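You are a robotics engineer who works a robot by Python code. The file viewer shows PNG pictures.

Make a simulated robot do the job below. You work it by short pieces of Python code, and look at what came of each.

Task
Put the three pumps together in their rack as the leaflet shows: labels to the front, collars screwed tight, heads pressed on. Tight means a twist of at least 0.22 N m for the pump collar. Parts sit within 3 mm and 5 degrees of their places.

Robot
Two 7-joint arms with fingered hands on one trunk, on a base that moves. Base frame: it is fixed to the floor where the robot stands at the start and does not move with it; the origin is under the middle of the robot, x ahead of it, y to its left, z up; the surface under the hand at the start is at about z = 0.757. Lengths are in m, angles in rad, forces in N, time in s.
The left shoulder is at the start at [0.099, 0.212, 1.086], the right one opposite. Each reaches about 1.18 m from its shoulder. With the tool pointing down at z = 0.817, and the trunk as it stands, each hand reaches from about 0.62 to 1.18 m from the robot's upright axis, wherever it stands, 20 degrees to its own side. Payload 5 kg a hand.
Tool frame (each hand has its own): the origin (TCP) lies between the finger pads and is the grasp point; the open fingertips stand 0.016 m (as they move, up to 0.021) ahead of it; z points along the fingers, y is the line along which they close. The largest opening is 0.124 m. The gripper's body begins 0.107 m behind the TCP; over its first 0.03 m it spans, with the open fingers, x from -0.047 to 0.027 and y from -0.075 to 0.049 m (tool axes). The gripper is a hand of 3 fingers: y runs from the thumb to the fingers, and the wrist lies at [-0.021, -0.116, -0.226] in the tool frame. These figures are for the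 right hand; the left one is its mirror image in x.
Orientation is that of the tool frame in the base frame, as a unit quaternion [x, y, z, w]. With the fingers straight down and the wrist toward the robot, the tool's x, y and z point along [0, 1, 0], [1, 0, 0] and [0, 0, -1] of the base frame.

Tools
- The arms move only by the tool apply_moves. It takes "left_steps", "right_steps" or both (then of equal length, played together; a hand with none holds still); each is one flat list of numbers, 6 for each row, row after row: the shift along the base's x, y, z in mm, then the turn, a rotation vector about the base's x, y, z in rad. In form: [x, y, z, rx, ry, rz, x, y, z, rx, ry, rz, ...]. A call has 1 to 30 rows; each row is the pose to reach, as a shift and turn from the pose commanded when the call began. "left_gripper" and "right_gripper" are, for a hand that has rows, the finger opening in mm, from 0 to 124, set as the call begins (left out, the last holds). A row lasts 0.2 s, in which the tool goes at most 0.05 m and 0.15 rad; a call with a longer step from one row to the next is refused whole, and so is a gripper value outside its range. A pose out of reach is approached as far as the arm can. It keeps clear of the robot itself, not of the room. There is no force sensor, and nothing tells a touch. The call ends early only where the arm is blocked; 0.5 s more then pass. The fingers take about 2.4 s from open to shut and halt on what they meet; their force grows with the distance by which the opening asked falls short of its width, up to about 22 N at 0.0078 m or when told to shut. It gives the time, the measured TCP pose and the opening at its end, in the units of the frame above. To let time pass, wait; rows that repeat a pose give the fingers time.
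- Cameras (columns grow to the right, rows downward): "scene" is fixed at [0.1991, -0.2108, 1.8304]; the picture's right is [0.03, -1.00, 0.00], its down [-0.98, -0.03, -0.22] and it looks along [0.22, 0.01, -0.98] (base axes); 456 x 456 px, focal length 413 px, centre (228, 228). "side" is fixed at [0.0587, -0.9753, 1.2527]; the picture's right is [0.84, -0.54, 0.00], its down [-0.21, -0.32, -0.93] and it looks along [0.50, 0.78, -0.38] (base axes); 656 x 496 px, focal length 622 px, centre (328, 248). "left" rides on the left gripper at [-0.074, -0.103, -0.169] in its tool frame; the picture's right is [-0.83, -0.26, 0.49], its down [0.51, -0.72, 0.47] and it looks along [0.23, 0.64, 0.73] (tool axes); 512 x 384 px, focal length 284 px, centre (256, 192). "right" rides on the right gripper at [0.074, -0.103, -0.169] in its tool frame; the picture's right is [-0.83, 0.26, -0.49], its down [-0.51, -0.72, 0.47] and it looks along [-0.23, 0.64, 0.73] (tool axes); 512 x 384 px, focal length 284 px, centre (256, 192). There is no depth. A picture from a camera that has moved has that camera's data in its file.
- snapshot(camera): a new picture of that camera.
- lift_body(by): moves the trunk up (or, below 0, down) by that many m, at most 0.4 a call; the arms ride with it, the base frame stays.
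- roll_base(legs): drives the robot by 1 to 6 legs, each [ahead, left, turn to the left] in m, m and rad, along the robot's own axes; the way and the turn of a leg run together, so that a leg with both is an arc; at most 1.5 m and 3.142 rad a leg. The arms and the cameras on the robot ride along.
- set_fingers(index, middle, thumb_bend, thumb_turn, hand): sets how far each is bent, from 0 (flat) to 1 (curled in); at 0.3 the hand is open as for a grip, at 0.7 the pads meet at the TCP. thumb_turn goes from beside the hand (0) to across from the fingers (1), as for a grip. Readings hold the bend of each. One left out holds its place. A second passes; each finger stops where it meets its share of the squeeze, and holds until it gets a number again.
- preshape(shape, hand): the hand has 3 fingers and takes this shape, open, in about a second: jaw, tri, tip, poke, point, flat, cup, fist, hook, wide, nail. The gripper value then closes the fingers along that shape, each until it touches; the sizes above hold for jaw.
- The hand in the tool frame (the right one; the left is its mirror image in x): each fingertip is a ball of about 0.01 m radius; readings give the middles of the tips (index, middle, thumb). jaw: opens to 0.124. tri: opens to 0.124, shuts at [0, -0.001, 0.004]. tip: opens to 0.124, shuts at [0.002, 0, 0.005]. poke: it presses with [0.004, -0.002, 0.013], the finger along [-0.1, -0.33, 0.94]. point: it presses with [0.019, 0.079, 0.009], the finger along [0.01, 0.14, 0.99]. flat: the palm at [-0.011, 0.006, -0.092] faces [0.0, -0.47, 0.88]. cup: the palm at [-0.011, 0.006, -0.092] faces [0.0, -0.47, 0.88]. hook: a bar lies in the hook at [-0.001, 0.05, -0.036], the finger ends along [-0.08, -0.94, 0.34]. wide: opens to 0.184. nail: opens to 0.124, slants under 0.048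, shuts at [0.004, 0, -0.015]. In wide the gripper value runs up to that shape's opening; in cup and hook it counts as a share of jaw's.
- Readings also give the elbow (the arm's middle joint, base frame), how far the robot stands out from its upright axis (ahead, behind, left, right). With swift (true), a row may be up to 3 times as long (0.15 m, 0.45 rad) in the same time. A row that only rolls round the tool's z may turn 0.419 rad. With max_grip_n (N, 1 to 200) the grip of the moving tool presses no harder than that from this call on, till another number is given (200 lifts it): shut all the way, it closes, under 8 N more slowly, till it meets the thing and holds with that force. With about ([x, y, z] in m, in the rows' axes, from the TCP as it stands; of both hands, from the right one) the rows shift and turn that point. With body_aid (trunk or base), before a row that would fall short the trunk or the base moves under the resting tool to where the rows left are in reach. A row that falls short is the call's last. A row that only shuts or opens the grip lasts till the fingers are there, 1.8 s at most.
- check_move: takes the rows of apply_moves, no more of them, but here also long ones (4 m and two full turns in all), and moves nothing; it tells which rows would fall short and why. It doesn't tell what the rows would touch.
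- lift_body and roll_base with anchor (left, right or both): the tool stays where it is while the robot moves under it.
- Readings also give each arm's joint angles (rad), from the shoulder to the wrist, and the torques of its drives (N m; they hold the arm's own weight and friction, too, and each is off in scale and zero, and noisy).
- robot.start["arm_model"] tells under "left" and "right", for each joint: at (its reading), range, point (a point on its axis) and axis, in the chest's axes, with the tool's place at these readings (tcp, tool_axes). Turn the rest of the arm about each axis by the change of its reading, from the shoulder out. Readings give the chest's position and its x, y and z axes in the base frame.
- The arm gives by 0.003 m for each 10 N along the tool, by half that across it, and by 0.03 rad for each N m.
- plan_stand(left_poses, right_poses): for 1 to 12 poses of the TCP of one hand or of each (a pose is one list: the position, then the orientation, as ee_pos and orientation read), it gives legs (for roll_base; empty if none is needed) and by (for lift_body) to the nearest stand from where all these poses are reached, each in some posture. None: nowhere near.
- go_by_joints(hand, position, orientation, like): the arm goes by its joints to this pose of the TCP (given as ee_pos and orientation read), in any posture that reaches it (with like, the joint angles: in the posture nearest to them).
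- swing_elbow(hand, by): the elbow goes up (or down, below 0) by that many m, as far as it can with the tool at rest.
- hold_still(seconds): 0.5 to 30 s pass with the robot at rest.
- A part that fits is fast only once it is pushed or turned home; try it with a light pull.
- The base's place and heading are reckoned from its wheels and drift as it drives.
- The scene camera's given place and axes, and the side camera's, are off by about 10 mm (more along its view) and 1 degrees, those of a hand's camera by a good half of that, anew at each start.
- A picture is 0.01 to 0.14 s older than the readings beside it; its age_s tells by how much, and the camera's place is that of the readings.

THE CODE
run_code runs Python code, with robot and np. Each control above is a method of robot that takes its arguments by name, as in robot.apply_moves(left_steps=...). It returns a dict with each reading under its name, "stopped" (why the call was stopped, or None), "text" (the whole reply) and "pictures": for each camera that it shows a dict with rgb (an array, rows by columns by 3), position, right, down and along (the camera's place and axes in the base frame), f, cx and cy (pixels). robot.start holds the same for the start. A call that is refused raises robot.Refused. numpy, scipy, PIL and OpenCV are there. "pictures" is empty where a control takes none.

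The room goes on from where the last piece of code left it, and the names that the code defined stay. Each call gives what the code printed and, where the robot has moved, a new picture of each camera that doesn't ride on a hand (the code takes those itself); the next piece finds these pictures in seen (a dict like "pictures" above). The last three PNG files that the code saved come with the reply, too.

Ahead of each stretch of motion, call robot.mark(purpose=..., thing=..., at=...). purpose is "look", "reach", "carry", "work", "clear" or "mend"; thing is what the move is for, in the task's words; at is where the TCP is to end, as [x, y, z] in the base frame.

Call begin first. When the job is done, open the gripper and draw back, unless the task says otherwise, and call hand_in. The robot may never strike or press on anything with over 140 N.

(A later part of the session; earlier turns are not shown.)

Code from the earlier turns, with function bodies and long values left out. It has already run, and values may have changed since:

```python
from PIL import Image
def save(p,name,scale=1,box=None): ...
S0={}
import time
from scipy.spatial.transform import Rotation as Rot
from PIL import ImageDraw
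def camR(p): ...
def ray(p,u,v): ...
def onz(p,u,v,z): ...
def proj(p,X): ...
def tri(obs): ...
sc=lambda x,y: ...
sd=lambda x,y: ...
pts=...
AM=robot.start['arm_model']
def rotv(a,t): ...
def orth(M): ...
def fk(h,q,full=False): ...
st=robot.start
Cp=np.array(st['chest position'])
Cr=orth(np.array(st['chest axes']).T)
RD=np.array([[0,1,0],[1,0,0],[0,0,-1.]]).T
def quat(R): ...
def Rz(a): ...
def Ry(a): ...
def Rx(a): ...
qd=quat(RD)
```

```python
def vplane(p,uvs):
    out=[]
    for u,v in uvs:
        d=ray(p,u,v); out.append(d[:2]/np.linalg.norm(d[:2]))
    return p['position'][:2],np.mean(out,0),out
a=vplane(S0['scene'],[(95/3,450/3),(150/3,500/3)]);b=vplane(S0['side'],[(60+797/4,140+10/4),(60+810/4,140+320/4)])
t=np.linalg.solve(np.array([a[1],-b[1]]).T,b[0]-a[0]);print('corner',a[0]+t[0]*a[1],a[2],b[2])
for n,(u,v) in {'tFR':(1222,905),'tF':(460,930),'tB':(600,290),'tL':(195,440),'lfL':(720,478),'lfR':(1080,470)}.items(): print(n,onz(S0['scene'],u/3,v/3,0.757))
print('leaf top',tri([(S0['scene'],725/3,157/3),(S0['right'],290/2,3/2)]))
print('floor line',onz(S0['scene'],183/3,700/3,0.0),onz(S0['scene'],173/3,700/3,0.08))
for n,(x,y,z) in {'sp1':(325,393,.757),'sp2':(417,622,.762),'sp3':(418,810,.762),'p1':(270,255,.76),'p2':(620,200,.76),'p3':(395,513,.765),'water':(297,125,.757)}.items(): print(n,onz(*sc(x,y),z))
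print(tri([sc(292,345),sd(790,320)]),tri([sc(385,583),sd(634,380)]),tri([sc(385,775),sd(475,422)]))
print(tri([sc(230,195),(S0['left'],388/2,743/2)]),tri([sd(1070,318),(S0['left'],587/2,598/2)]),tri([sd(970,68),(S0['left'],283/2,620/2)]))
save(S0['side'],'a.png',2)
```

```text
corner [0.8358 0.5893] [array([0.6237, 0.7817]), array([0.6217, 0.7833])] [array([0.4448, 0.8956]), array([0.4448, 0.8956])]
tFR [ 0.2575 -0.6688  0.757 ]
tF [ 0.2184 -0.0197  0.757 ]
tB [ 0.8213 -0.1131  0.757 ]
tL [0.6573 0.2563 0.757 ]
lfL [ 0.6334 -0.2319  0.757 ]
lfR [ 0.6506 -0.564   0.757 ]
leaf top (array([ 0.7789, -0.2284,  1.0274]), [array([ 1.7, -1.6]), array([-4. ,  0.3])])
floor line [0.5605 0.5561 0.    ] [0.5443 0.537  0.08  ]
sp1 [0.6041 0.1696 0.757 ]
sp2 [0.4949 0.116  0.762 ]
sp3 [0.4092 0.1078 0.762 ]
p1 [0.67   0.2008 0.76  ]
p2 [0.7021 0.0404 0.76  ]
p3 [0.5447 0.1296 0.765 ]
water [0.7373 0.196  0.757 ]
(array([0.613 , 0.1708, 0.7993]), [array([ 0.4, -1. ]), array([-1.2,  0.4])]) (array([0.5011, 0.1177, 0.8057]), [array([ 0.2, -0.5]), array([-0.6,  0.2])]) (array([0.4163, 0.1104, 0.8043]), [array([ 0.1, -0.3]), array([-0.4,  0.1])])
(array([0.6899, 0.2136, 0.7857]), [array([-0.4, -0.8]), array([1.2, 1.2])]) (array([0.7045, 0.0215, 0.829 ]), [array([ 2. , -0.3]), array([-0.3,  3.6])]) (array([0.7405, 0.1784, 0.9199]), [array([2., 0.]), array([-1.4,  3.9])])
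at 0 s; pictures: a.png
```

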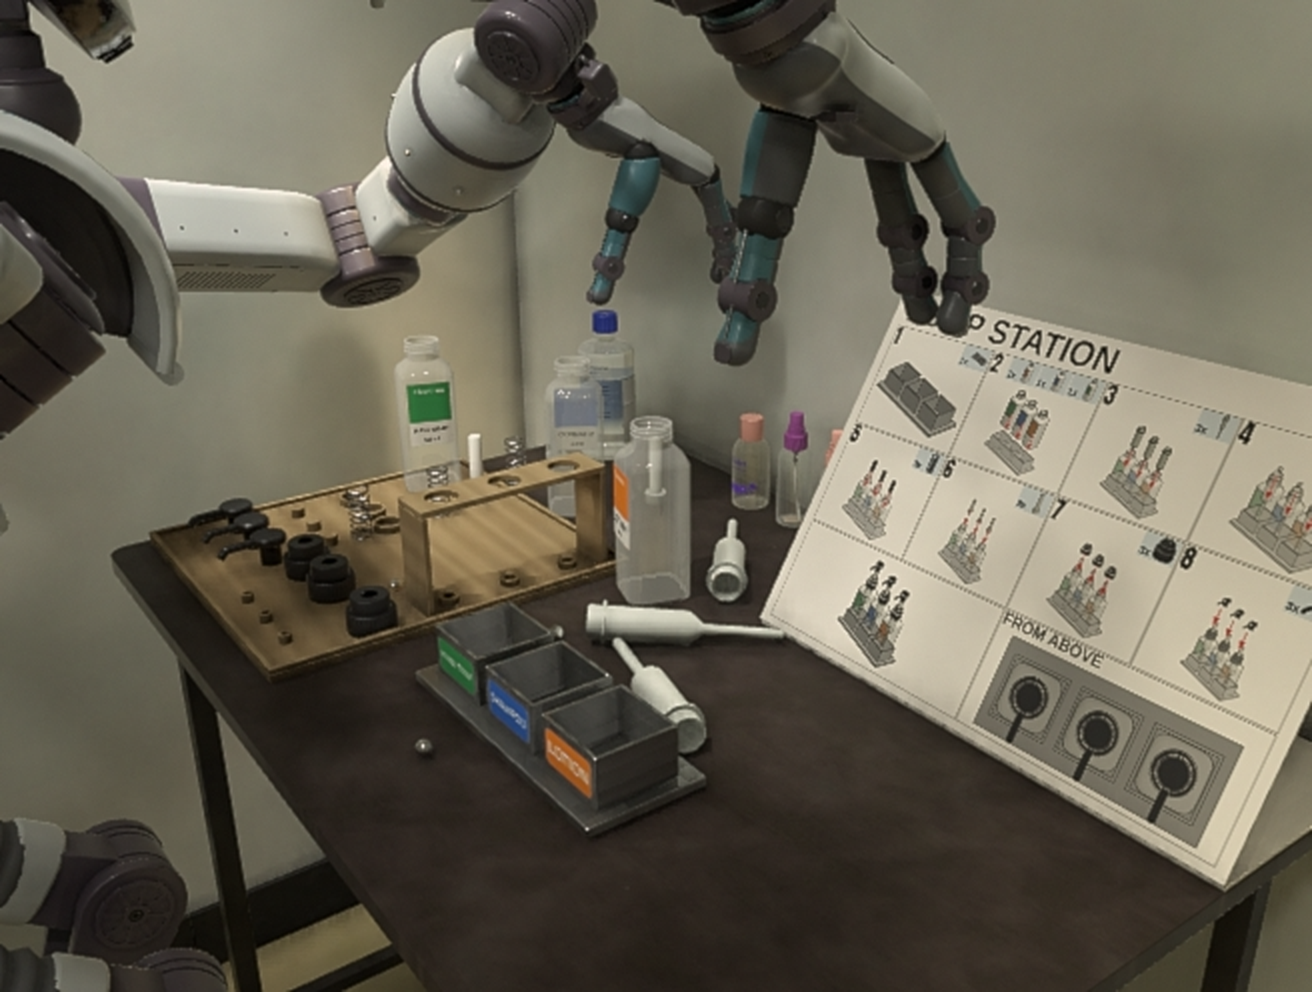

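```python
def limits(h):
    r=np.array(AM[h]['range']);return r[:,0],r[:,1]
def ik(h,pos,R,q0,Cp,Cr,iters=60,center=0.0):
    lo,hi=limits(h);q=np.clip(np.array(q0,float),lo+1e-3,hi-1e-3)
    pc=Cr.T@(np.asarray(pos)-Cp);Rc=Cr.T@R
    mid=(lo+hi)/2;half=(hi-lo)/2
    for it in range(iters):
        p,Rt,P,A=fk(h,q,True)
        e=np.r_[pc-p,0.3*Rot.from_matrix(Rc@Rt.T).as_rotvec()]
        J=np.vstack([np.cross(A,p-P).T,0.3*A.T])
        Jp=J.T@np.linalg.inv(J@J.T+1e-4*np.eye(6))
        dq=Jp@e
        if center and it<iters-8:
            x=(q-mid)/half
            g=-center*x**7/half
            dq+=(np.eye(7)-np.linalg.pinv(J)@J)@g
        elif np.linalg.norm(e)<2e-5: break
        m=np.abs(dq).max()
        if m>0.3:dq*=0.3/m
        q=np.clip(q+dq,lo+1e-3,hi-1e-3)
    p,Rt,P,A=fk(h,q,True)
    err=np.linalg.norm(np.r_[pc-p,0.3*Rot.from_matrix(Rc@Rt.T).as_rotvec()])
    return q,err,np.minimum(q-lo,hi-q).min(),Cp+Cr@P[3]
def Rside(psi,up=1):
    z=Rz(psi)@[1,0,0];x=np.array([0,0,up*1.]);return np.array([x,np.cross(z,x),z]).T
keys=[('left',(0.526,0.197,0.87),Rz(-23)@RD),('left',(0.41,-0.21,0.87),Rz(-87)@RD),('left',(0.63,0.068,0.865),Rz(-140)@RD),('left',(0.415,-0.285,0.87),Rz(3)@RD),('left',(0.42,-0.36,1.03),Rz(3)@RD),
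('left',(0.53,-0.2,0.77),Rz(-125)@RD),('left',(0.655,-0.163,0.77),Rz(-37)@RD),('left',(0.41,-0.21,0.96),Rside(-70,-1)),('left',(0.32,0.19,0.785),Rz(-30)@RD),('left',(0.397,-0.02,0.775),Rz(0)@RD),('left',(0.68,0.2,0.82),Rz(0)@RD),
('left',(0.42,-0.36,0.94),Rz(-150)@RD),('left',(0.42,-0.36,0.94),Rz(30)@RD),
('right',(0.49,-0.33,0.77),Rz(-9)@RD),('right',(0.42,-0.36,0.96),Rside(10,-1)),('right',(0.323,-0.26,0.765),Rz(90)@RD),('right',(0.42,-0.36,0.85),Rside(60,1))]
seeds={'left':[[1.2,1.0,-0.9,2.0,0,-1.0,0.5],[1.2,1.6,-0.3,2.0,-1.5,1.0,0],[1.0,1.0,-0.5,2.0,0.9,-1.2,-1.0]],'right':[[1.2,1.6,-0.4,2.2,1.9,-0.85,0.45],[1.2,1.0,-0.9,2.0,0.9,-1.2,0.5]]}
t0=time.time()
for dx,dy,dz in [(-0.1,-0.1,0.2),(-0.2,-0.1,0.1),(-0.2,-0.1,0.2),(-0.2,-0.1,0.28),(-0.28,-0.1,0.2)]:
    C=Cp+[dx,dy,dz];print('stand',dx,dy,dz)
    for h,p,R in keys:
        best=None
        for s in [st[h+'_joint angles']]:
            q,e,m,el=ik(h,p,R,s,C,Cr,40,0.5)
            if best is None or (e<1e-3,m)>(best[1]<1e-3,best[2]):best=(q,e,m,el)
        print(h[0],p,np.round(best[0],2),round(best[1],3),round(best[2],2),np.round(best[3],2))
print(time.time()-t0)
```

```text
2.17  0.86 -0.87  0.57] 0.0 0.34 [0.11 0.56 1.17]
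l (0.41, -0.21, 0.87) [ 1.56  0.57 -1.33  2.13  1.09 -1.09 -0.08] 0.0 0.38 [0.34 0.34 1.04]
l (0.63, 0.068, 0.865) [ 1.83  0.66 -1.38  1.36  1.93 -1.6  -1.78] 0.0 0.41 [0.37 0.38 1.15]
l (0.415, -0.285, 0.87) [ 2.02  0.11 -1.89  2.1   0.69 -1.72  2.12] 0.0 0.29 [0.47 0.13 1.19]
l (0.42, -0.36, 1.03) [ 2.41 -0.05 -1.78  2.03  1.12 -1.64  2.16] 0.0 0.35 [0.47 0.05 1.38]
l (0.53, -0.2, 0.77) [ 1.61  0.38 -1.35  1.52  1.63 -1.25 -1.21] 0.0 0.76 [0.38 0.26 1.04]
l (0.655, -0.163, 0.77) [ 1.53  0.49 -1.29  1.67  0.66 -0.99  0.55] 0.0 0.85 [0.35 0.3  1.02]
l (0.41, -0.21, 0.96) [ 0.36  0.34 -0.64  2.31 -0.39 -0.35  2.04] 0.0 0.21 [-0.1   0.25  0.84]
l (0.32, 0.19, 0.785) [ 0.91  1.53 -1.15  2.42  0.23 -0.6   0.97] 0.0 0.09 [0.03 0.59 1.24]
l (0.397, -0.02, 0.775) [ 1.27  0.83 -1.42  2.36  0.1  -1.54  1.46] 0.0 0.15 [0.21 0.44 1.01]
l (0.68, 0.2, 0.82) [ 1.4   0.98 -1.04  1.81  0.65 -1.05  0.88] 0.0 0.7 [0.21 0.49 1.09]
l (0.42, -0.36, 0.94) [ 1.87  0.08 -1.44  1.59  1.83 -1.4  -1.17] 0.0 0.48 [0.45 0.11 1.13]
l (0.42, -0.36, 0.94) [ 2.32 -0.2  -1.91  1.86  1.23 -1.74  2.59] 0.0 0.21 [ 0.46 -0.02  1.33]
r (0.49, -0.33, 0.77) [-0.85  2.28  0.65  2.22  0.29 -1.1   2.1 ] 0.0 0.29 [ 0.33 -0.66  1.29]
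r (0.42, -0.36, 0.96) [ 1.64  1.58 -1.95  2.34 -2.01 -0.65  1.31] 0.0 0.17 [ 0.02 -0.79  1.26]
r (0.323, -0.26, 0.765) [ 1.02  1.14 -1.03  2.26  1.29 -0.87 -0.71] 0.0 0.26 [ 0.1  -0.74  1.08]
r (0.42, -0.36, 0.85) [ 1.14  1.32 -1.66  2.06  1.54  1.02  0.93] 0.0 0.45 [ 0.07 -0.77  1.15]
stand -0.2 -0.1 0.1
l (0.526, 0.197, 0.87) [ 1.47  1.14 -0.89  2.    1.08 -1.08  0.39] 0.0 0.51 [0.08 0.53 1.05]
l (0.41, -0.21, 0.87) [ 1.72  0.51 -1.2   1.96  1.34 -1.19 -0.2 ] 0.0 0.55 [0.29 0.32 1.  ]
l (0.63, 0.068, 0.865) [ 2.05  0.5  -1.49  1.01  2.06 -1.73 -1.9 ] 0.0 0.27 [0.33 0.31 1.12]
l (0.415, -0.285, 0.87) [ 2.19  0.18 -1.76  2.    0.87 -1.62  1.93] 0.0 0.39 [0.38 0.16 1.17]
l (0.42, -0.36, 1.03) [ 2.47  0.03 -1.66  1.85  1.19 -1.61  1.87] 0.0 0.4 [0.36 0.09 1.31]
l (0.53, -0.2, 0.77) [ 1.77  0.3  -1.29  1.31  1.75 -1.39 -1.29] 0.0 0.61 [0.33 0.22 1.  ]
l (0.655, -0.163, 0.77) [ 1.68  0.41 -1.21  1.48  0.87 -1.05  0.37] 0.0 0.81 [0.3  0.27 0.97]
l (0.41, -0.21, 0.96) [ 0.68  0.32 -0.62  2.32 -0.09 -0.62  1.93] 0.0 0.19 [-0.05  0.24  0.73]
l (0.32, 0.19, 0.785) [ 1.12  1.49 -0.96  2.39  0.81 -0.74  0.6 ] 0.0 0.13 [-0.05  0.58  1.14]
l (0.397, -0.02, 0.775) [ 1.57  0.81 -1.38  2.31  0.43 -1.55  1.41] 0.0 0.2 [0.19 0.43 0.98]
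l (0.68, 0.2, 0.82) [ 1.61  0.86 -1.01  1.61  0.8  -1.15  0.69] 0.0 0.85 [0.19 0.45 1.01]
l (0.42, -0.36, 0.94) [ 2.05  0.03 -1.4   1.34  2.01 -1.53 -1.31] 0.0 0.43 [0.37 0.09 1.12]
l (0.42, -0.36, 0.94) [ 2.46 -0.12 -1.84  1.72  1.32 -1.69  2.34] 0.0 0.29 [0.36 0.02 1.3 ]
r (0.49, -0.33, 0.77) [-0.69  2.26  0.79  2.13  0.61 -1.02  1.82] 0.0 0.31 [ 0.22 -0.67  1.24]
r (0.42, -0.36, 0.96) [ 1.74  1.57 -1.68  2.33 -1.92 -0.4   1.51] 0.0 0.18 [-0.07 -0.79  1.17]
r (0.323, -0.26, 0.765) [ 1.11  1.01 -0.75  2.18  1.46 -1.19 -0.72] 0.0 0.33 [ 0.05 -0.7   0.95]
r (0.42, -0.36, 0.85) [ 0.94  1.36 -1.13  2.14  1.73  0.7   0.86] 0.0 0.38 [-0.05 -0.77  1.07]
stand -0.2 -0.1 0.2
l (0.526, 0.197, 0.87) [ 1.38  1.12 -0.98  1.93  0.96 -0.92  0.4 ] 0.0 0.58 [0.07 0.53 1.13]
l (0.41, -0.21, 0.87) [ 1.61  0.52 -1.28  1.89  1.25 -1.08 -0.28] 0.0 0.62 [0.26 0.32 1.06]
l (0.63, 0.068, 0.865) [ 1.91  0.45 -1.43  0.92  1.95 -1.69 -1.99] 0.0 0.32 [0.33 0.29 1.16]
l (0.415, -0.285, 0.87) [ 1.9   0.19 -1.71  1.93  0.6  -1.66  1.82] 0.0 0.35 [0.35 0.17 1.14]
l (0.42, -0.36, 1.03) [ 2.31  0.02 -1.73  1.86  1.02 -1.6   1.92] 0.0 0.41 [0.38 0.09 1.33]
l (0.53, -0.2, 0.77) [ 1.67  0.26 -1.31  1.18  1.7  -1.33 -1.42] 0.0 0.66 [0.31 0.2  1.06]
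l (0.655, -0.163, 0.77) [ 1.6   0.38 -1.26  1.36  0.81 -0.9   0.35] 0.0 0.78 [0.28 0.25 1.04]
l (0.41, -0.21, 0.96) [ 0.56  0.31 -0.6   2.16 -0.17 -0.37  1.94] 0.0 0.36 [-0.1   0.24  0.82]
l (0.32, 0.19, 0.785) [ 1.06  1.38 -1.09  2.26  0.59 -0.65  0.67] 0.0 0.25 [-0.04  0.57  1.18]
l (0.397, -0.02, 0.775) [ 1.36  0.78 -1.34  2.18  0.24 -1.43  1.37] 0.0 0.33 [0.15 0.42 1.02]
l (0.68, 0.2, 0.82) [ 1.51  0.82 -1.05  1.52  0.72 -1.01  0.71] 0.0 0.99 [0.18 0.44 1.08]
l (0.42, -0.36, 0.94) [ 1.92  0.03 -1.44  1.31  1.9  -1.48 -1.38] 0.0 0.43 [0.36 0.09 1.16]
l (0.42, -0.36, 0.94) [ 2.27 -0.13 -1.88  1.69  1.14 -1.71  2.37] 0.0 0.28 [0.37 0.02 1.31]
r (0.49, -0.33, 0.77) [-0.86  2.33  0.76  2.01  0.44 -0.96  1.96] 0.0 0.23 [ 0.25 -0.64  1.29]
r (0.42, -0.36, 0.96) [ 1.55  1.45 -1.69  2.19 -1.97 -0.55  1.43] 0.0 0.32 [-0.03 -0.78  1.23]
r (0.323, -0.26, 0.765) [ 1.05  0.98 -0.87  2.05  1.39 -1.06 -0.83] 0.0 0.46 [ 0.04 -0.69  1.03]
r (0.42, -0.36, 0.85) [ 2.97  2.34 -2.56  2.14  0.77  0.14  1.37] 0.349 0.0 [-0.31 -0.67  1.04]
stand -0.2 -0.1 0.28
l (0.526, 0.197, 0.87) [ 1.33  1.08 -1.06  1.84  0.88 -0.8   0.42] 0.0 0.67 [0.08 0.52 1.18]
l (0.41, -0.21, 0.87) [ 1.55  0.51 -1.35  1.81  1.21 -0.97 -0.35] 0.0 0.71 [0.25 0.31 1.11]
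l (0.63, 0.068, 0.865) [ 1.81  0.39 -1.39  0.78  1.86 -1.66 -2.09] 0.0 0.35 [0.32 0.26 1.2 ]
l (0.415, -0.285, 0.87) [ 1.65  0.21 -1.62  1.84  0.37 -1.65  1.68] 0.0 0.36 [0.3  0.17 1.12]
l (0.42, -0.36, 1.03) [ 2.14  0.02 -1.75  1.83  0.85 -1.62  1.91] 0.0 0.38 [0.38 0.09 1.33]
l (0.53, -0.2, 0.77) [ 1.61  0.2  -1.33  1.02  1.68 -1.28 -1.54] 0.0 0.6 [0.3  0.17 1.11]
l (0.655, -0.163, 0.77) [ 1.55  0.33 -1.31  1.23  0.79 -0.77  0.32] 0.0 0.73 [0.27 0.23 1.09]
l (0.41, -0.21, 0.96) [ 0.5   0.28 -0.58  2.   -0.23 -0.18  1.95] 0.0 0.51 [-0.13  0.22  0.9 ]
l (0.32, 0.19, 0.785) [ 1.02  1.29 -1.16  2.13  0.44 -0.57  0.72] 0.0 0.39 [-0.03  0.56  1.22]
l (0.397, -0.02, 0.775) [ 1.25  0.75 -1.35  2.05  0.13 -1.31  1.37] 0.0 0.47 [0.12 0.41 1.07]
l (0.68, 0.2, 0.82) [ 1.45  0.77 -1.09  1.41  0.66 -0.89  0.73] 0.0 1.1 [0.18 0.42 1.13]
l (0.42, -0.36, 0.94) [ 1.82  0.01 -1.47  1.24  1.82 -1.45 -1.46] 0.0 0.41 [0.35 0.08 1.19]
l (0.42, -0.36, 0.94) [ 2.06 -0.11 -1.88  1.63  0.94 -1.74  2.33] 0.0 0.26 [0.36 0.02 1.29]
r (0.49, -0.33, 0.77) [-1.    2.41  0.74  1.88  0.32 -0.92  2.07] 0.0 0.16 [ 0.27 -0.62  1.32]
r (0.42, -0.36, 0.96) [ 1.44  1.35 -1.7   2.05 -2.02 -0.66  1.4 ] 0.0 0.46 [-0.   -0.77  1.27]
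r (0.323, -0.26, 0.765) [ 1.02  0.93 -0.95  1.92  1.36 -0.96 -0.94] 0.0 0.59 [ 0.04 -0.68  1.09]
r (0.42, -0.36, 0.85) [ 2.97  2.44 -2.56  2.02  0.26  0.22  1.78] 0.403 0.0 [-0.33 -0.64  1.1 ]
stand -0.28 -0.1 0.2
l (0.526, 0.197, 0.87) [ 1.48  0.98 -0.99  1.72  1.03 -0.94  0.27] 0.0 0.8 [0.05 0.49 1.11]
l (0.41, -0.21, 0.87) [ 1.65  0.45 -1.25  1.68  1.36 -1.09 -0.45] 0.0 0.83 [0.2  0.29 1.07]
l (0.63, 0.068, 0.865) [ 1.94  0.17 -1.25  0.34  1.71 -1.84 -2.26] 0.014 0.17 [0.28 0.16 1.18]
l (0.415, -0.285, 0.87) [ 1.83  0.2  -1.58  1.76  0.55 -1.59  1.61] 0.0 0.42 [0.26 0.17 1.11]
l (0.42, -0.36, 1.03) [ 2.22  0.05 -1.65  1.69  0.94 -1.58  1.72] 0.0 0.43 [0.3  0.1  1.29]
l (0.53, -0.2, 0.77) [ 1.74  0.1  -1.28  0.79  1.74 -1.41 -1.63] 0.0 0.5 [0.25 0.12 1.08]
l (0.655, -0.163, 0.77) [ 1.67  0.25 -1.24  1.05  0.96 -0.83  0.13] 0.0 0.65 [0.23 0.2  1.06]
l (0.41, -0.21, 0.96) [ 0.71  0.28 -0.58  2.01 -0.02 -0.35  1.87] 0.0 0.5 [-0.11  0.22  0.83]
l (0.32, 0.19, 0.785) [ 1.18  1.26 -1.07  2.1   0.78 -0.7   0.48] 0.0 0.41 [-0.08  0.56  1.15]
l (0.397, -0.02, 0.775) [ 1.42  0.73 -1.29  2.01  0.33 -1.35  1.28] 0.0 0.5 [0.09 0.4  1.02]
l (0.68, 0.2, 0.82) [ 1.6   0.67 -1.04  1.24  0.77 -0.96  0.56] 0.0 1.05 [0.15 0.38 1.08]
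l (0.42, -0.36, 0.94) [ 1.97 -0.06 -1.45  1.    1.94 -1.56 -1.57] 0.0 0.34 [0.28 0.05 1.18]
l (0.42, -0.36, 0.94) [ 2.19 -0.1  -1.82  1.52  1.04 -1.69  2.17] 0.0 0.31 [0.29 0.03 1.27]
r (0.49, -0.33, 0.77) [-0.9   2.39  0.84  1.81  0.56 -0.87  1.82] 0.0 0.17 [ 0.19 -0.62  1.28]
r (0.42, -0.36, 0.96) [ 1.39  1.34 -1.39  2.05 -2.1  -0.45  1.62] 0.0 0.47 [-0.08 -0.77  1.19]
r (0.323, -0.26, 0.765) [ 1.12  0.84 -0.8   1.87  1.42 -1.18 -0.93] 0.0 0.65 [-0.   -0.65  1.  ]
r (0.42, -0.36, 0.85) [ 1.54  1.18 -1.79  1.78 -1.49 -0.82  3.  ] 0.385 0.0 [-0.02 -0.74  1.15]
3.1627705097198486
at 0 s; pictures: none, as the robot has not moved
```

```python
PICS={}
def snap(name,cams=('scene','side','left','right')):
    out={}
    for c in cams:
        r=robot.snapshot(camera=c);p=r['pictures'][c];p['cam']=c;out[c]=p
    PICS[name]=out
    return out
for c in S0:S0[c]['cam']=c
PICS['s0']=S0
print(robot.snapshot(camera='left').keys())
robot.mark(purpose='reach',thing='green bottle',at=[0.526,0.197,0.87])
r=robot.roll_base(legs=[[-0.19,-0.17,0.0]])
print(r['text']);R1=r
snap('s1')
```

```text
dict_keys(['stopped', 'text', 'taken', 'pictures'])
time_s: 2.3
left_ee_pos: [0.5044, -0.1852, 0.9997]
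left_orientation: [0.707, 0.707, 0.0, -0.002]
left_gripper_width: 0.124
left_shape: jaw
left_bend: [0.3, 0.3, 0.3, 0.97]
left_fingertips: [[-0.0092, 0.071, 0.0037], [0.0159, 0.0718, 0.0051], [0.0001, -0.0717, 0.0024]]
left_joint angles: [1.934, 0.414, -0.942, 2.051, 0.853, -2.011, 1.197]
left_joint torques: [41.24, 1.79, 15.09, 5.93, -1.34, 0.28, -0.09]
left_elbow: [0.3514, 0.2056, 0.989]
right_ee_pos: [0.3266, -0.6337, 1.0809]
right_orientation: [0.707, 0.707, -0.001, -0.001]
right_gripper_width: 0.1237
right_shape: jaw
right_bend: [0.3, 0.3, 0.3, 0.97]
right_fingertips: [[0.0093, 0.071, 0.0047], [-0.0163, 0.0723, 0.0055], [-0.0005, -0.0721, 0.0018]]
right_joint angles: [1.213, 2.218, -0.382, 2.251, 1.897, -0.855, 0.449]
right_joint torques: [5.97, 24.44, 14.84, -8.38, -0.35, 1.11, 0.44]
right_elbow: [-0.2161, -0.7697, 1.3348]
trunk travel left (down, up): [-0.275, 0.289]
robot x, y, heading: [-0.1888, -0.1698, -0.002]
stands out: [0.79, 0.297, 0.467, 0.693]
chest position: [-0.1057, -0.1703, 1.0978]
chest axes: [[0.8068, -0.0014, -0.5908], [0.001, 1.0, -0.001], [0.5908, 0.0002, 0.8068]]
at 2 s; pictures: scene, side
```

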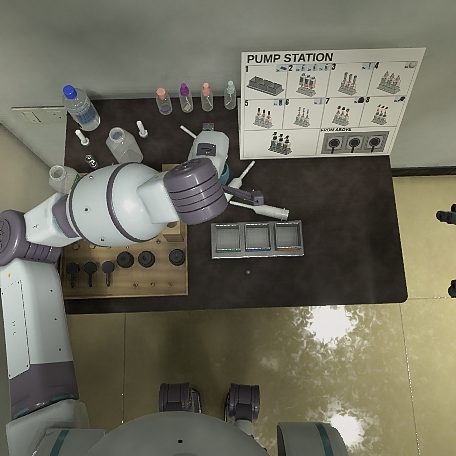

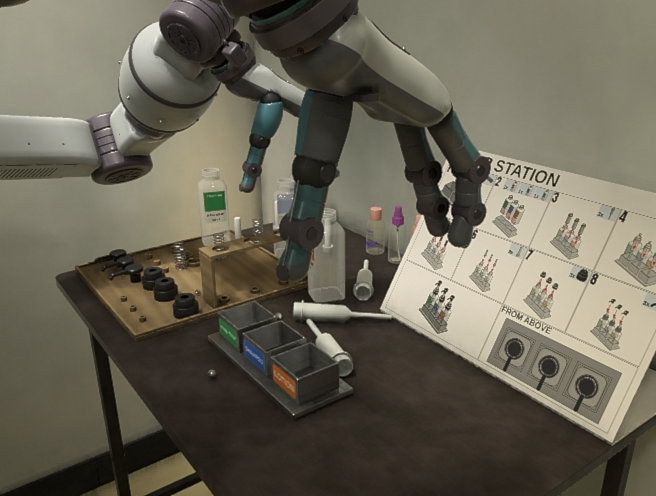

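```python
r=robot.lift_body(by=0.22,anchor='both')
print(r['text']);LAST=r
s=snap('s2')
print(robot.snapshot(camera='left')['text'],robot.snapshot(camera='left')['taken'])
save(s['left'],'left.png',2);save(s['right'],'right.png',2);save(s['side'],'a.png',2)
```

```text
time_s: 6.3
left_ee_pos: [0.5045, -0.1875, 0.9983]
left_orientation: [0.707, 0.707, 0.0, -0.002]
left_gripper_width: 0.124
left_shape: jaw
left_bend: [0.3, 0.3, 0.3, 0.97]
left_fingertips: [[-0.0092, 0.071, 0.0037], [0.0159, 0.0718, 0.0051], [0.0001, -0.0717, 0.0024]]
left_joint angles: [1.468, 0.513, -1.215, 1.965, 0.614, -1.637, 1.237]
left_joint torques: [40.41, 3.35, 16.66, 10.28, -1.43, 0.12, -0.08]
left_elbow: [0.2566, 0.2437, 1.1259]
right_ee_pos: [0.3256, -0.6342, 1.0785]
right_orientation: [0.707, 0.707, -0.001, -0.001]
right_gripper_width: 0.1237
right_shape: jaw
right_bend: [0.3, 0.3, 0.3, 0.97]
right_fingertips: [[0.0093, 0.071, 0.0047], [-0.0163, 0.0723, 0.0055], [-0.0005, -0.0721, 0.0018]]
right_joint angles: [0.763, 1.908, -0.607, 2.3, 1.204, -0.726, 0.829]
right_joint torques: [12.18, 29.74, 16.69, -0.57, -0.5, 0.89, 0.39]
right_elbow: [-0.1638, -0.8391, 1.4445]
trunk travel left (down, up): [-0.495, 0.069]
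robot x, y, heading: [-0.1893, -0.1703, -0.002]
stands out: [0.789, 0.26, 0.502, 0.76]
chest position: [-0.1578, -0.1716, 1.3139]
chest axes: [[0.9373, -0.0012, -0.3486], [0.0012, 1.0, 0.0], [0.3486, -0.0004, 0.9373]]
taken
at 6 s; pictures: scene, side, left.png, right.png, a.png
```

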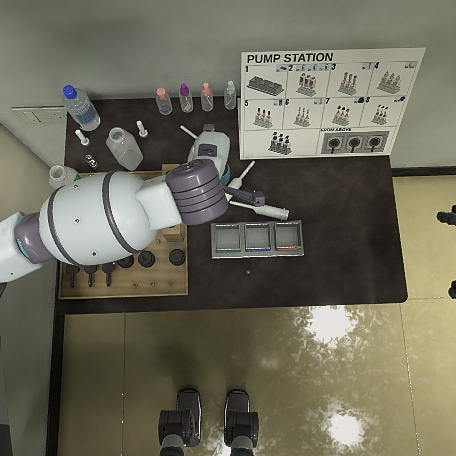

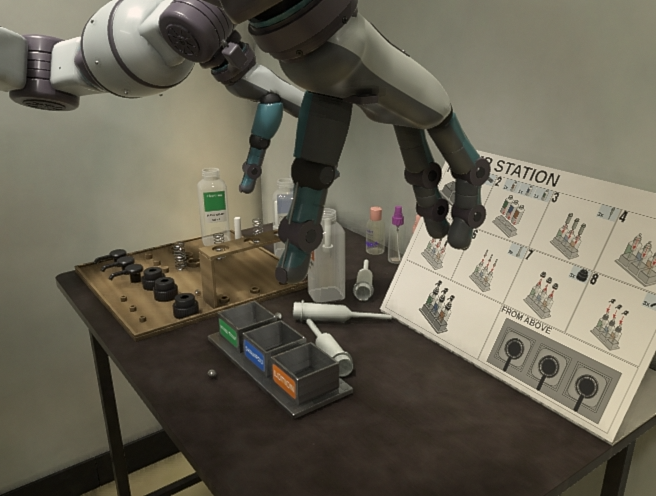

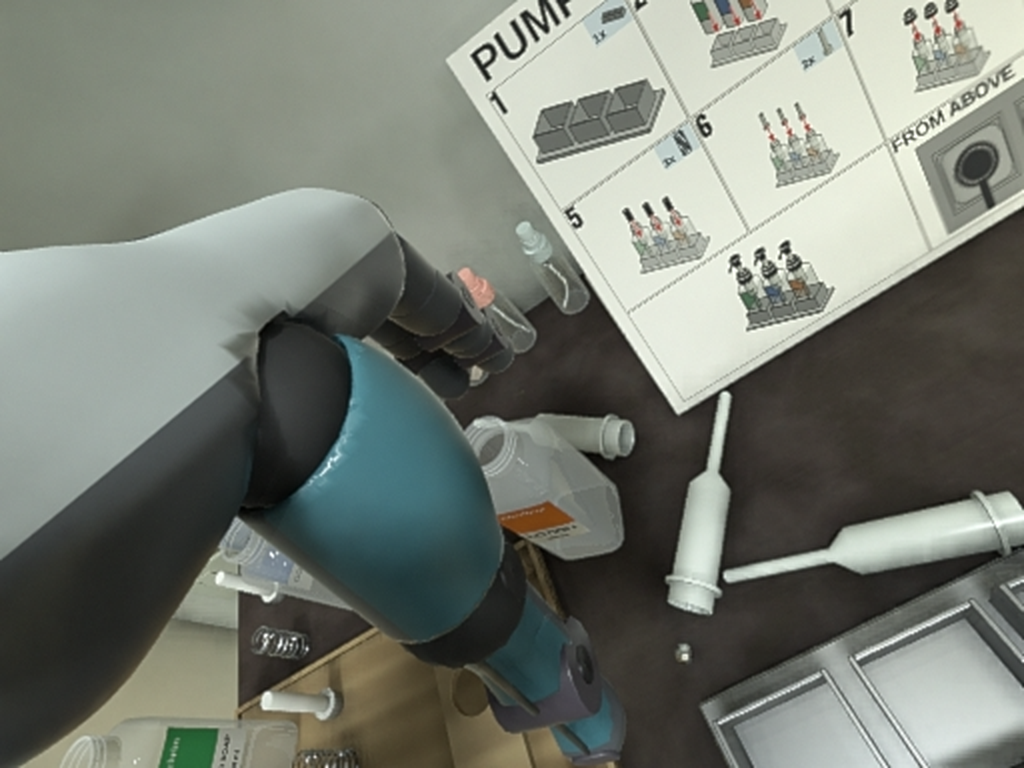

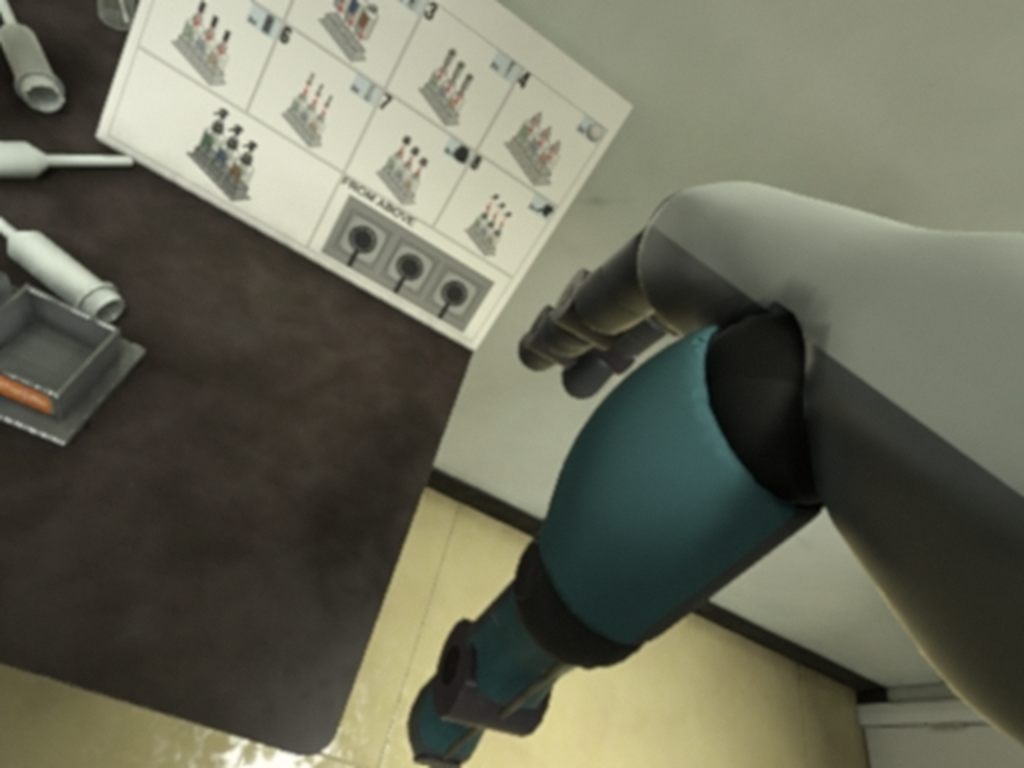

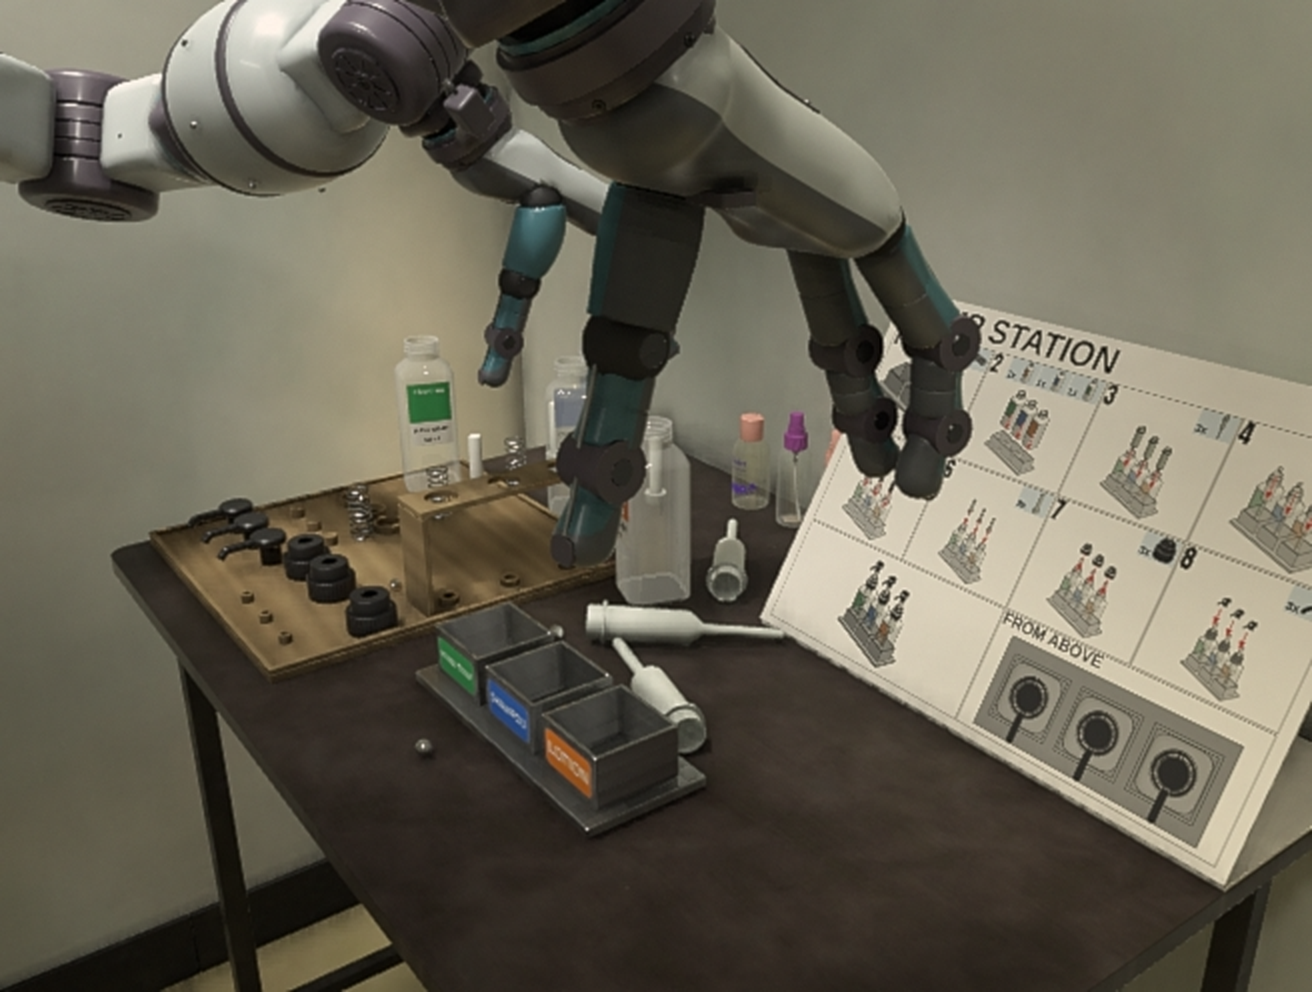

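```python
import pickle
CAL={c:np.zeros(6) for c in ['scene','side','left','right']}
NOISE={}   # per picture correction (world frame translation, camera frame rotation)
DRIFT=np.zeros(3)
def cp(name,cam,cal=None,noise=None,drift=None):
    cal=CAL if cal is None else cal;noise=NOISE if noise is None else noise;drift=DRIFT if drift is None else drift
    p=PICS[name][cam]
    if 'R0' not in p:p['R0']=camR(p)
    R0=p['R0'];pos=np.array(p['position'],float);c=cal[cam]
    R=R0@Rot.from_rotvec(c[3:]).as_matrix();pos=pos+R0@c[:3]
    if cam in('left','right'):
        n=noise.get((name,cam))
        if n is not None:R=R@Rot.from_rotvec(n[3:]).as_matrix();pos=pos+n[:3]
        if name=='s0':
            Z=rotv([0,0,1],drift[2]);R=Z@R;pos=Z@pos+[drift[0],drift[1],0]
    return {'rgb':p['rgb'],'position':pos,'R':R,'f':p['f'],'cx':p['cx'],'cy':p['cy'],'cam':cam}
_camR=camR
def camR(p):
    if 'R' in p:return p['R']
    return orth(np.array([p['right'],p['down'],p['along']]).T)
OBS={}  # feature -> {(name,cam):(u,v,sigma)}
def add(f,name,cam,u,v,s=0.5):OBS.setdefault(f,{})[(name,cam)]=(u,v,s)
PTS={};ZPRI={}
from scipy.sparse import lil_matrix
def BA(verbose=True,sp=0.0007,sr=0.002):
    global DRIFT
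    feats=[f for f in OBS if len(OBS[f])>=2]
    hp=sorted({k for f in feats for k in OBS[f] if k[1] in('left','right')})
    cams=['scene','side','left','right']
    for f in feats:
        if f not in PTS:PTS[f]=tri([(cp(*k),o[0],o[1]) for k,o in OBS[f].items()])[0]
    x0=np.concatenate([CAL[c] for c in cams]+[DRIFT]+[NOISE.get(k,np.zeros(6)) for k in hp]+[PTS[f] for f in feats])
    o1=27;o2=27+6*len(hp)
    keys=sorted({k for f in feats for k in OBS[f]})
    idx={k:np.array([i for i,f in enumerate(feats) if k in OBS[f]]) for k in keys}
    uv={k:np.array([OBS[feats[i]][k] for i in idx[k]]) for k in keys}
    zi=[i for i,f in enumerate(feats) if f in ZPRI];zv=np.array([ZPRI[feats[i]] for i in zi]).reshape(-1,2)
    pri=np.concatenate([[.01,.01,.015]+[.017]*3]*2+[[.006,.006,.008]+[.01]*3]*2+[[.005,.005,.008]]+[[sp]*3+[sr]*3]*len(hp))
    def unpack(x):return {c:x[6*i:6*i+6] for i,c in enumerate(cams)},{k:x[o1+6*i:o1+6*i+6] for i,k in enumerate(hp)},x[24:27],x[o2:].reshape(-1,3)
    def res(x):
        cal,noi,dr,X=unpack(x);out=[x[:o2]/pri]
        for k in keys:out.append(((proj(cp(*k,cal,noi,dr),X[idx[k]])-uv[k][:,:2])/uv[k][:,2:]).ravel())
        if zi:out.append((X[zi,2]-zv[:,0])/zv[:,1])
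        return np.concatenate(out)
    n=len(res(x0));Sp=lil_matrix((n,len(x0)),dtype=bool);Sp[np.arange(o2),np.arange(o2)]=True;r0=o2
    for k in keys:
        m=2*len(idx[k]);ci=cams.index(k[1]);Sp[r0:r0+m,6*ci:6*ci+6]=True
        if k in hp:
            j=o1+6*hp.index(k);Sp[r0:r0+m,j:j+6]=True
            if k[0]=='s0':Sp[r0:r0+m,24:27]=True
        for a,i in enumerate(idx[k]):Sp[r0+2*a:r0+2*a+2,o2+3*i:o2+3*i+3]=True
        r0+=m
    for a,i in enumerate(zi):Sp[r0+a,o2+3*i+2]=True
    from scipy.optimize._numdiff import approx_derivative,group_columns
    Sp=Sp.tocsr();grp=group_columns(Sp);x=x0.copy()
    for it in range(7):
        rr=res(x);J=approx_derivative(res,x,method='2-point',abs_step=1e-6,sparsity=(Sp,grp))
        w=1/np.sqrt(1+(rr/2.)**2);w[:o2]=1
        Jw=J.multiply(w[:,None]).tocsr();H=(Jw.T@Jw).toarray();x=x-np.linalg.solve(H,Jw.T@(rr*w))
    cov=np.linalg.inv(H);sd_=np.sqrt(np.diag(cov))
    cal,noi,dr,X=unpack(x)
    CAL.update({c:cal[c].copy() for c in cams});NOISE.update({k:v.copy() for k,v in noi.items()});DRIFT=dr.copy()
    for f,p in zip(feats,X):PTS[f]=p.copy()
    if verbose:
        for i,c in enumerate(cams):print(c,np.round(CAL[c]*1000,1),'+-',np.round(sd_[6*i:6*i+6]*1000,1))
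        print('drift',np.round(DRIFT*1000,1))
        for k in keys:
            e=proj(cp(*k),X[idx[k]])-uv[k][:,:2];en=np.linalg.norm(e,axis=1);j=en.argmax()
            if verbose is True or k[0] in verbose:print(k,len(e),'med',round(np.median(en),2),'max',round(en[j],1),feats[idx[k][j]],np.round(NOISE.get(k,np.zeros(0))*1000,1))
for f,o in pts.items():
    for p,u,v in o:add(f,'s0',p['cam'],u,v,0.6)
for f,l in {'lTL':[('s0','scene',725/3,157/3),('s2','left',447/2,60/2),('s0','right',290/2,3/2)],
'lBL':[('s0','scene',720/3,478/3),('s0','side',763/2,620/2),('s2','left',679/2,414/2),('s2','right',96/2,136/2),('s0','right',135/2,371/2)],
'lBR':[('s0','side',1226/2,886/2),('s2','right',474/2,350/2)],'lTR':[('s0','scene',1277/3,143/3),('s2','right',633/2,106/2)],
'ballmid':[('s2','left',683.5/2,653/2)],'rackBR':[('s2','right',146/2,350/2),('s0','right',202/2,672/2)],'rackFR':[('s2','right',65/2,442/2)],
'tip2':[('s2','left',725/2,396/2),('s2','right',130/2,161/2),('s0','right',175/2,401/2)],'tip3':[('s2','left',729/2,576/2)],'tip1':[('s0','left',743/2,520/2),('s0','right',15/2,187/2)],
'rackBL':[('s0','scene',40+1025/6,100+741/6),('s2','left',700/2,703/2)],'pist_tray':[('s2','left',266/2,701/2)],
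'cap1':[('s0','side',60+1263/4,140+272/4),('s0','left',603/2,437/2)],'cap2':[('s0','side',60+1354/4,140+267/4),('s0','left',676/2,366/2),('s0','right',80/2,58/2)]}.items():
    for n,c,u,v in l:add(f,n,c,u,v,0.7)
ZPRI.update({'ballfront':(0.762,0.001),'ballmid':(0.762,0.001)})
BA()
for f in PTS:print(f,PTS[f])
```

```text
scene [ 3.3  4.3 -9.4  5.6  9.1  9.2] +- [7.2 7.1 8.1 7.2 7.3 5.9]
side [ 5.8  6.3 -2.6  4.9 -1.5  9. ] +- [5.8 5.3 7.1 5.7 6.1 6.9]
left [-4.2  3.9  1.3 -0.4 -1.5 -2.1] +- [4.6 4.5 3.7 8.  7.2 6. ]
right [ 1.1  1.   6.7 -6.6  6.3 -2.8] +- [4.4 4.4 4.3 6.4 6.7 5.8]
drift [-0.4 -2.6 -1.1]
('s0', 'left') 3 med 0.23 max 0.3 tip1 [-0.1  0.  -0.1 -0.3  0.1 -0.1]
('s0', 'right') 6 med 0.43 max 0.6 tip2 [ 0.1 -0.1  0.   0.1  0.4  0.2]
('s0', 'scene') 27 med 0.18 max 0.9 ballmid []
('s0', 'side') 27 med 0.23 max 0.6 ballmid []
('s2', 'left') 7 med 0.43 max 0.5 lBL [ 0.1  0.   0.1  0.3 -0.2  0. ]
('s2', 'right') 6 med 0.23 max 0.4 rackBR [-0.1  0.1 -0.1 -0.3 -0.2 -0.3]
ballfront [ 0.3225 -0.2718  0.7622]
ballmid [ 0.4803 -0.1747  0.7619]
balltray [ 0.3973 -0.0333  0.7707]
neck_or [ 0.5951 -0.1454  0.914 ]
neck_gr [0.528  0.1854 0.9226]
neck_bl [0.6313 0.0559 0.9152]
hole1 [ 0.4293 -0.0782  0.8614]
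hole2 [ 0.4889 -0.0754  0.8617]
hole3 [ 0.5486 -0.0724  0.862 ]
rackFL [ 0.3575 -0.1763  0.763 ]
rackFR [ 0.3703 -0.418   0.7651]
rackBR [ 0.464  -0.413   0.7645]
tip1 [ 0.7291 -0.0813  0.7677]
tip2 [ 0.6291 -0.2857  0.7638]
tip3 [ 0.509  -0.2229  0.7678]
col1 [0.3476 0.0474 0.7962]
col2 [ 0.3508 -0.0078  0.7973]
col3 [ 0.3558 -0.0878  0.7968]
head1 [0.3216 0.1765 0.7923]
head2 [0.3239 0.1312 0.7923]
head3 [0.3263 0.0867 0.7912]
pist_tray [0.5482 0.115  0.8361]
trayFR [ 0.2619 -0.1178  0.7654]
lTL [ 0.7861 -0.2414  1.0214]
lBL [ 0.6372 -0.2478  0.7594]
lBR [ 0.6586 -0.6661  0.7597]
lTR [ 0.8079 -0.6582  1.0202]
rackBL [ 0.4515 -0.1707  0.7607]
cap1 [ 0.7863 -0.0328  0.8528]
cap2 [ 0.7933 -0.0949  0.8717]
at 6 s; pictures: none, as the robot has not moved
```

```python
READ={'s0':robot.start,'s1':R1,'s2':LAST}
def toolpose(r,h):return np.array(r[h+'_ee_pos']),Rot.from_quat(r[h+'_orientation']).as_matrix()
def tipsW(r,h):
    p,R=toolpose(r,h);return p+np.array(r[h+'_fingertips'])@R.T
def circ(c,r,n=(0,0,1),N=48):
    n=np.asarray(n,float);n=n/np.linalg.norm(n);a=np.cross(n,[1,0,0] if abs(n[0])<.9 else [0,1,0]);a/=np.linalg.norm(a);b=np.cross(n,a)
    t=np.linspace(0,2*np.pi,N+1);return np.asarray(c)+r*(np.outer(np.cos(t),a)+np.outer(np.sin(t),b))
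def sph(p,c,r):return circ(c,r,np.asarray(c)-p['position'])
def crop(p,cen,half,scale,lines=(),marks=(),gain=1.0,gamma=1.0,grid=0,title=None):
    if len(cen)==3:cen=proj(p,cen)
    hx,hy=(half,half) if np.isscalar(half) else half
    x0=int(round(cen[0]-hx));y0=int(round(cen[1]-hy))
    a=p['rgb']
    if gain!=1 or gamma!=1:a=np.clip(255*(a/255.*gain)**gamma,0,255).astype(np.uint8)
    im=Image.fromarray(a).crop((x0,y0,x0+2*hx,y0+2*hy)).resize((2*hx*scale,2*hy*scale),Image.BICUBIC)
    d=ImageDraw.Draw(im)
    for L in lines:
        col=(255,0,0)
        if isinstance(L,tuple):L,col=L
        L=np.asarray(L);uv=((proj(p,L) if L.shape[1]==3 else L)-[x0,y0])*scale;d.line([tuple(x) for x in uv],fill=col,width=1)
    for M in marks:
        col=(0,255,0)
        if isinstance(M,tuple) and len(M)==2 and not np.isscalar(M[0]):M,col=M
        M=np.asarray(M);u,v=((proj(p,M) if len(M)==3 else M)-[x0,y0])*scale;d.line([(u-4,v),(u+4,v)],fill=col);d.line([(u,v-4),(u,v+4)],fill=col)
    if grid:
        for gx in range((x0//grid+1)*grid,x0+2*hx,grid):d.line([((gx-x0)*scale,0),((gx-x0)*scale,8)],fill=(255,255,0));d.text(((gx-x0)*scale+2,8),str(gx),fill=(255,255,0))
        for gy in range((y0//grid+1)*grid,y0+2*hy,grid):d.line([(0,(gy-y0)*scale),(8,(gy-y0)*scale)],fill=(255,255,0));d.text((9,(gy-y0)*scale-5),str(gy),fill=(255,255,0))
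    d.text((3,im.height-12),f"{title or p.get('cam','')} o=({x0},{y0}) x{scale}",fill=(0,255,255))
    im.info['o']=(x0,y0,scale)
    return im
def mont(ims,name,cols=None):
    cols=cols or len(ims);w=max(i.width for i in ims);h=max(i.height for i in ims);rows=(len(ims)+cols-1)//cols
    M=Image.new('RGB',(w*cols,h*rows))
    for k,i in enumerate(ims):
        M.paste(i,((k%cols)*w,(k//cols)*h))
    M.save(name)
    print(name,[(i.info.get('o'),((k%cols)*w,(k//cols)*h)) for k,i in enumerate(ims)])
ims=[]
for n,c,h,cen,half in [('s2','left','left',(230,170),45),('s2','left','left',(290,350),45),('s2','right','right',(290,170),45),('s2','right','right',(230,350),45),('s2','side','right',(300,255),45),('s2','side','right',(450,220),45),('s2','side','left',(250,175),45),('s0','side','right',(370,160),45),('s0','side','right',(470,140),45)]:
    p=cp(n,c);ims.append(crop(p,cen,half,5,[sph(p,t,0.01) for t in tipsW(READ[n],h)],gamma=0.7))
mont(ims,'a.png',3)
```

```text
a.png [((185, 125, 5), (0, 0)), ((245, 305, 5), (450, 0)), ((245, 125, 5), (900, 0)), ((185, 305, 5), (0, 450)), ((255, 210, 5), (450, 450)), ((405, 175, 5), (900, 450)), ((205, 130, 5), (0, 900)), ((325, 115, 5), (450, 900)), ((425, 95, 5), (900, 900))]
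at 6 s; pictures: a.png
```

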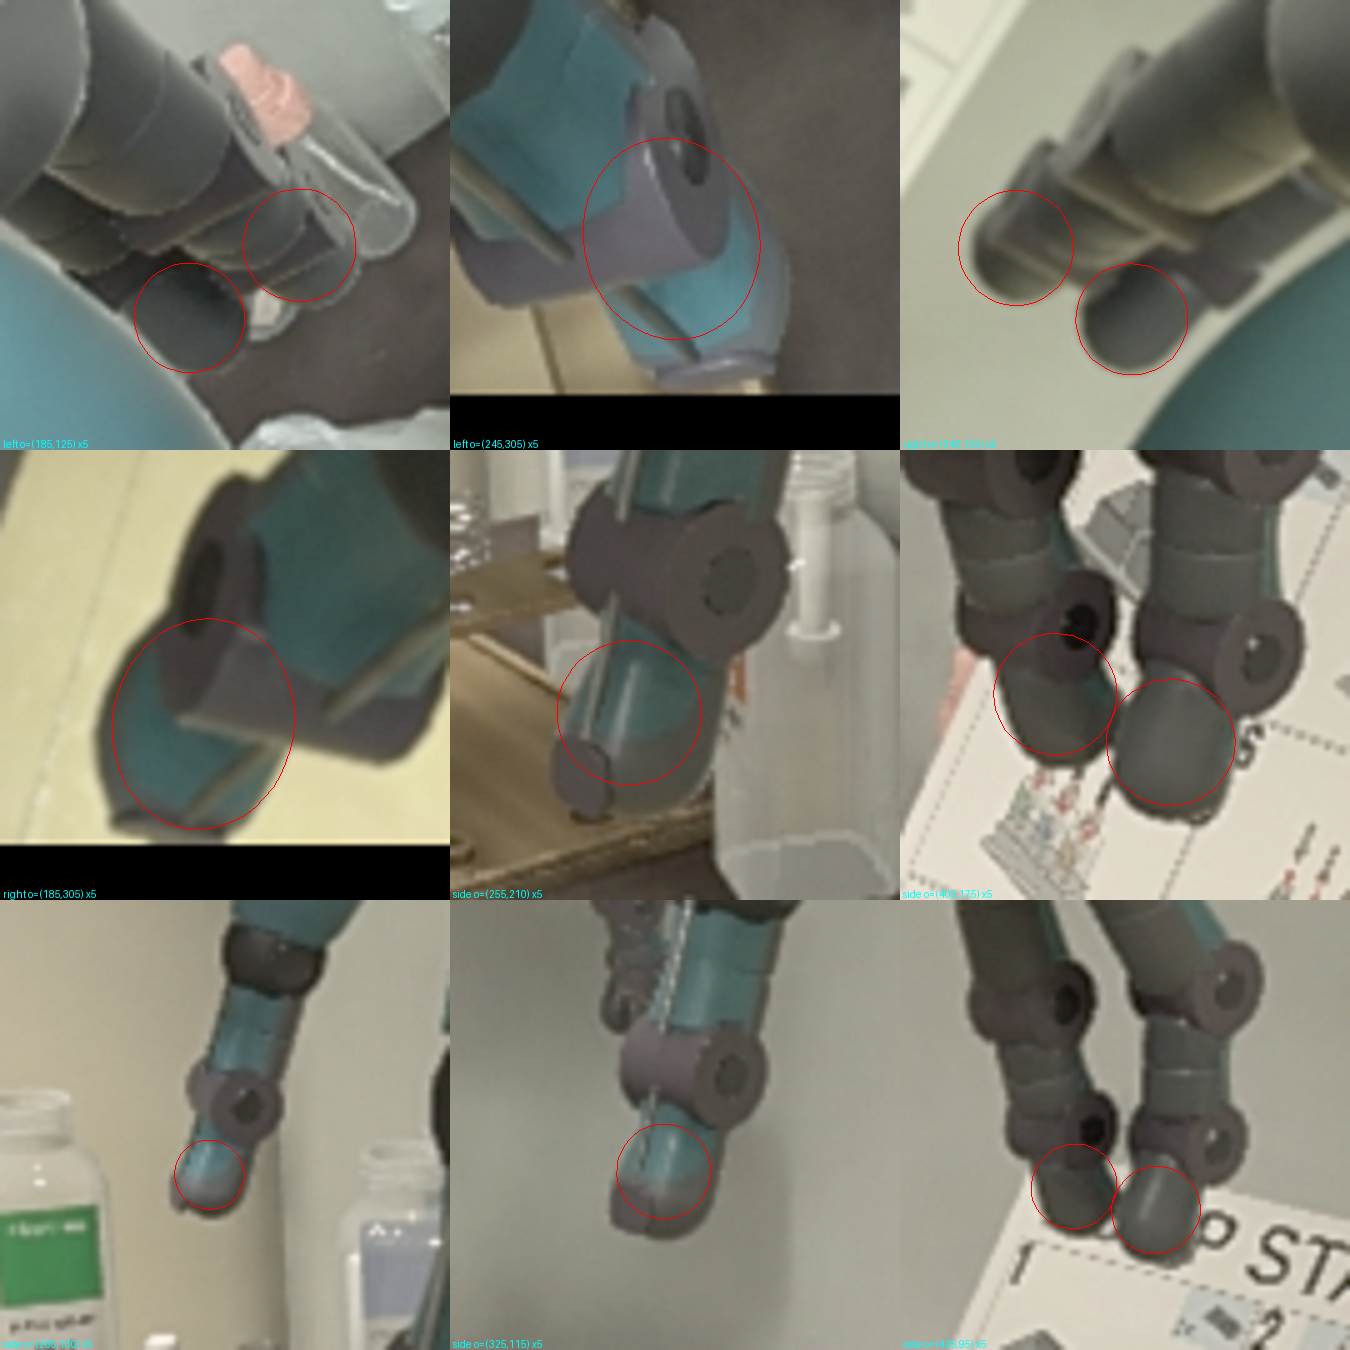

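```python
save(PICS['s2']['left'],'a.png',7,(320,180,512,384))
mont([crop(cp('s0','side'),(285,355),(85,70),8,gamma=0.7,grid=10)],'b.png')
mont([crop(cp('s0','side'),(215,210),(30,50),7,gamma=1,grid=10),crop(cp('s0','side'),(287,220),(30,50),7,grid=10),crop(cp('s0','side'),(327,255),(30,52),7,grid=10),
crop(cp('s0','scene'),(70,185),(30,30),7,grid=10),crop(cp('s1','scene'),(125,148),(30,30),7,grid=10),crop(cp('s0','scene'),(201,163),(30,30),7,grid=10)],'c.png',3)
```

```text
b.png [((200, 285, 8), (0, 0))]
c.png [((185, 160, 7), (0, 0)), ((257, 170, 7), (420, 0)), ((297, 203, 7), (840, 0)), ((40, 155, 7), (0, 728)), ((95, 118, 7), (420, 728)), ((171, 133, 7), (840, 728))]
at 6 s; pictures: a.png, b.png, c.png
```

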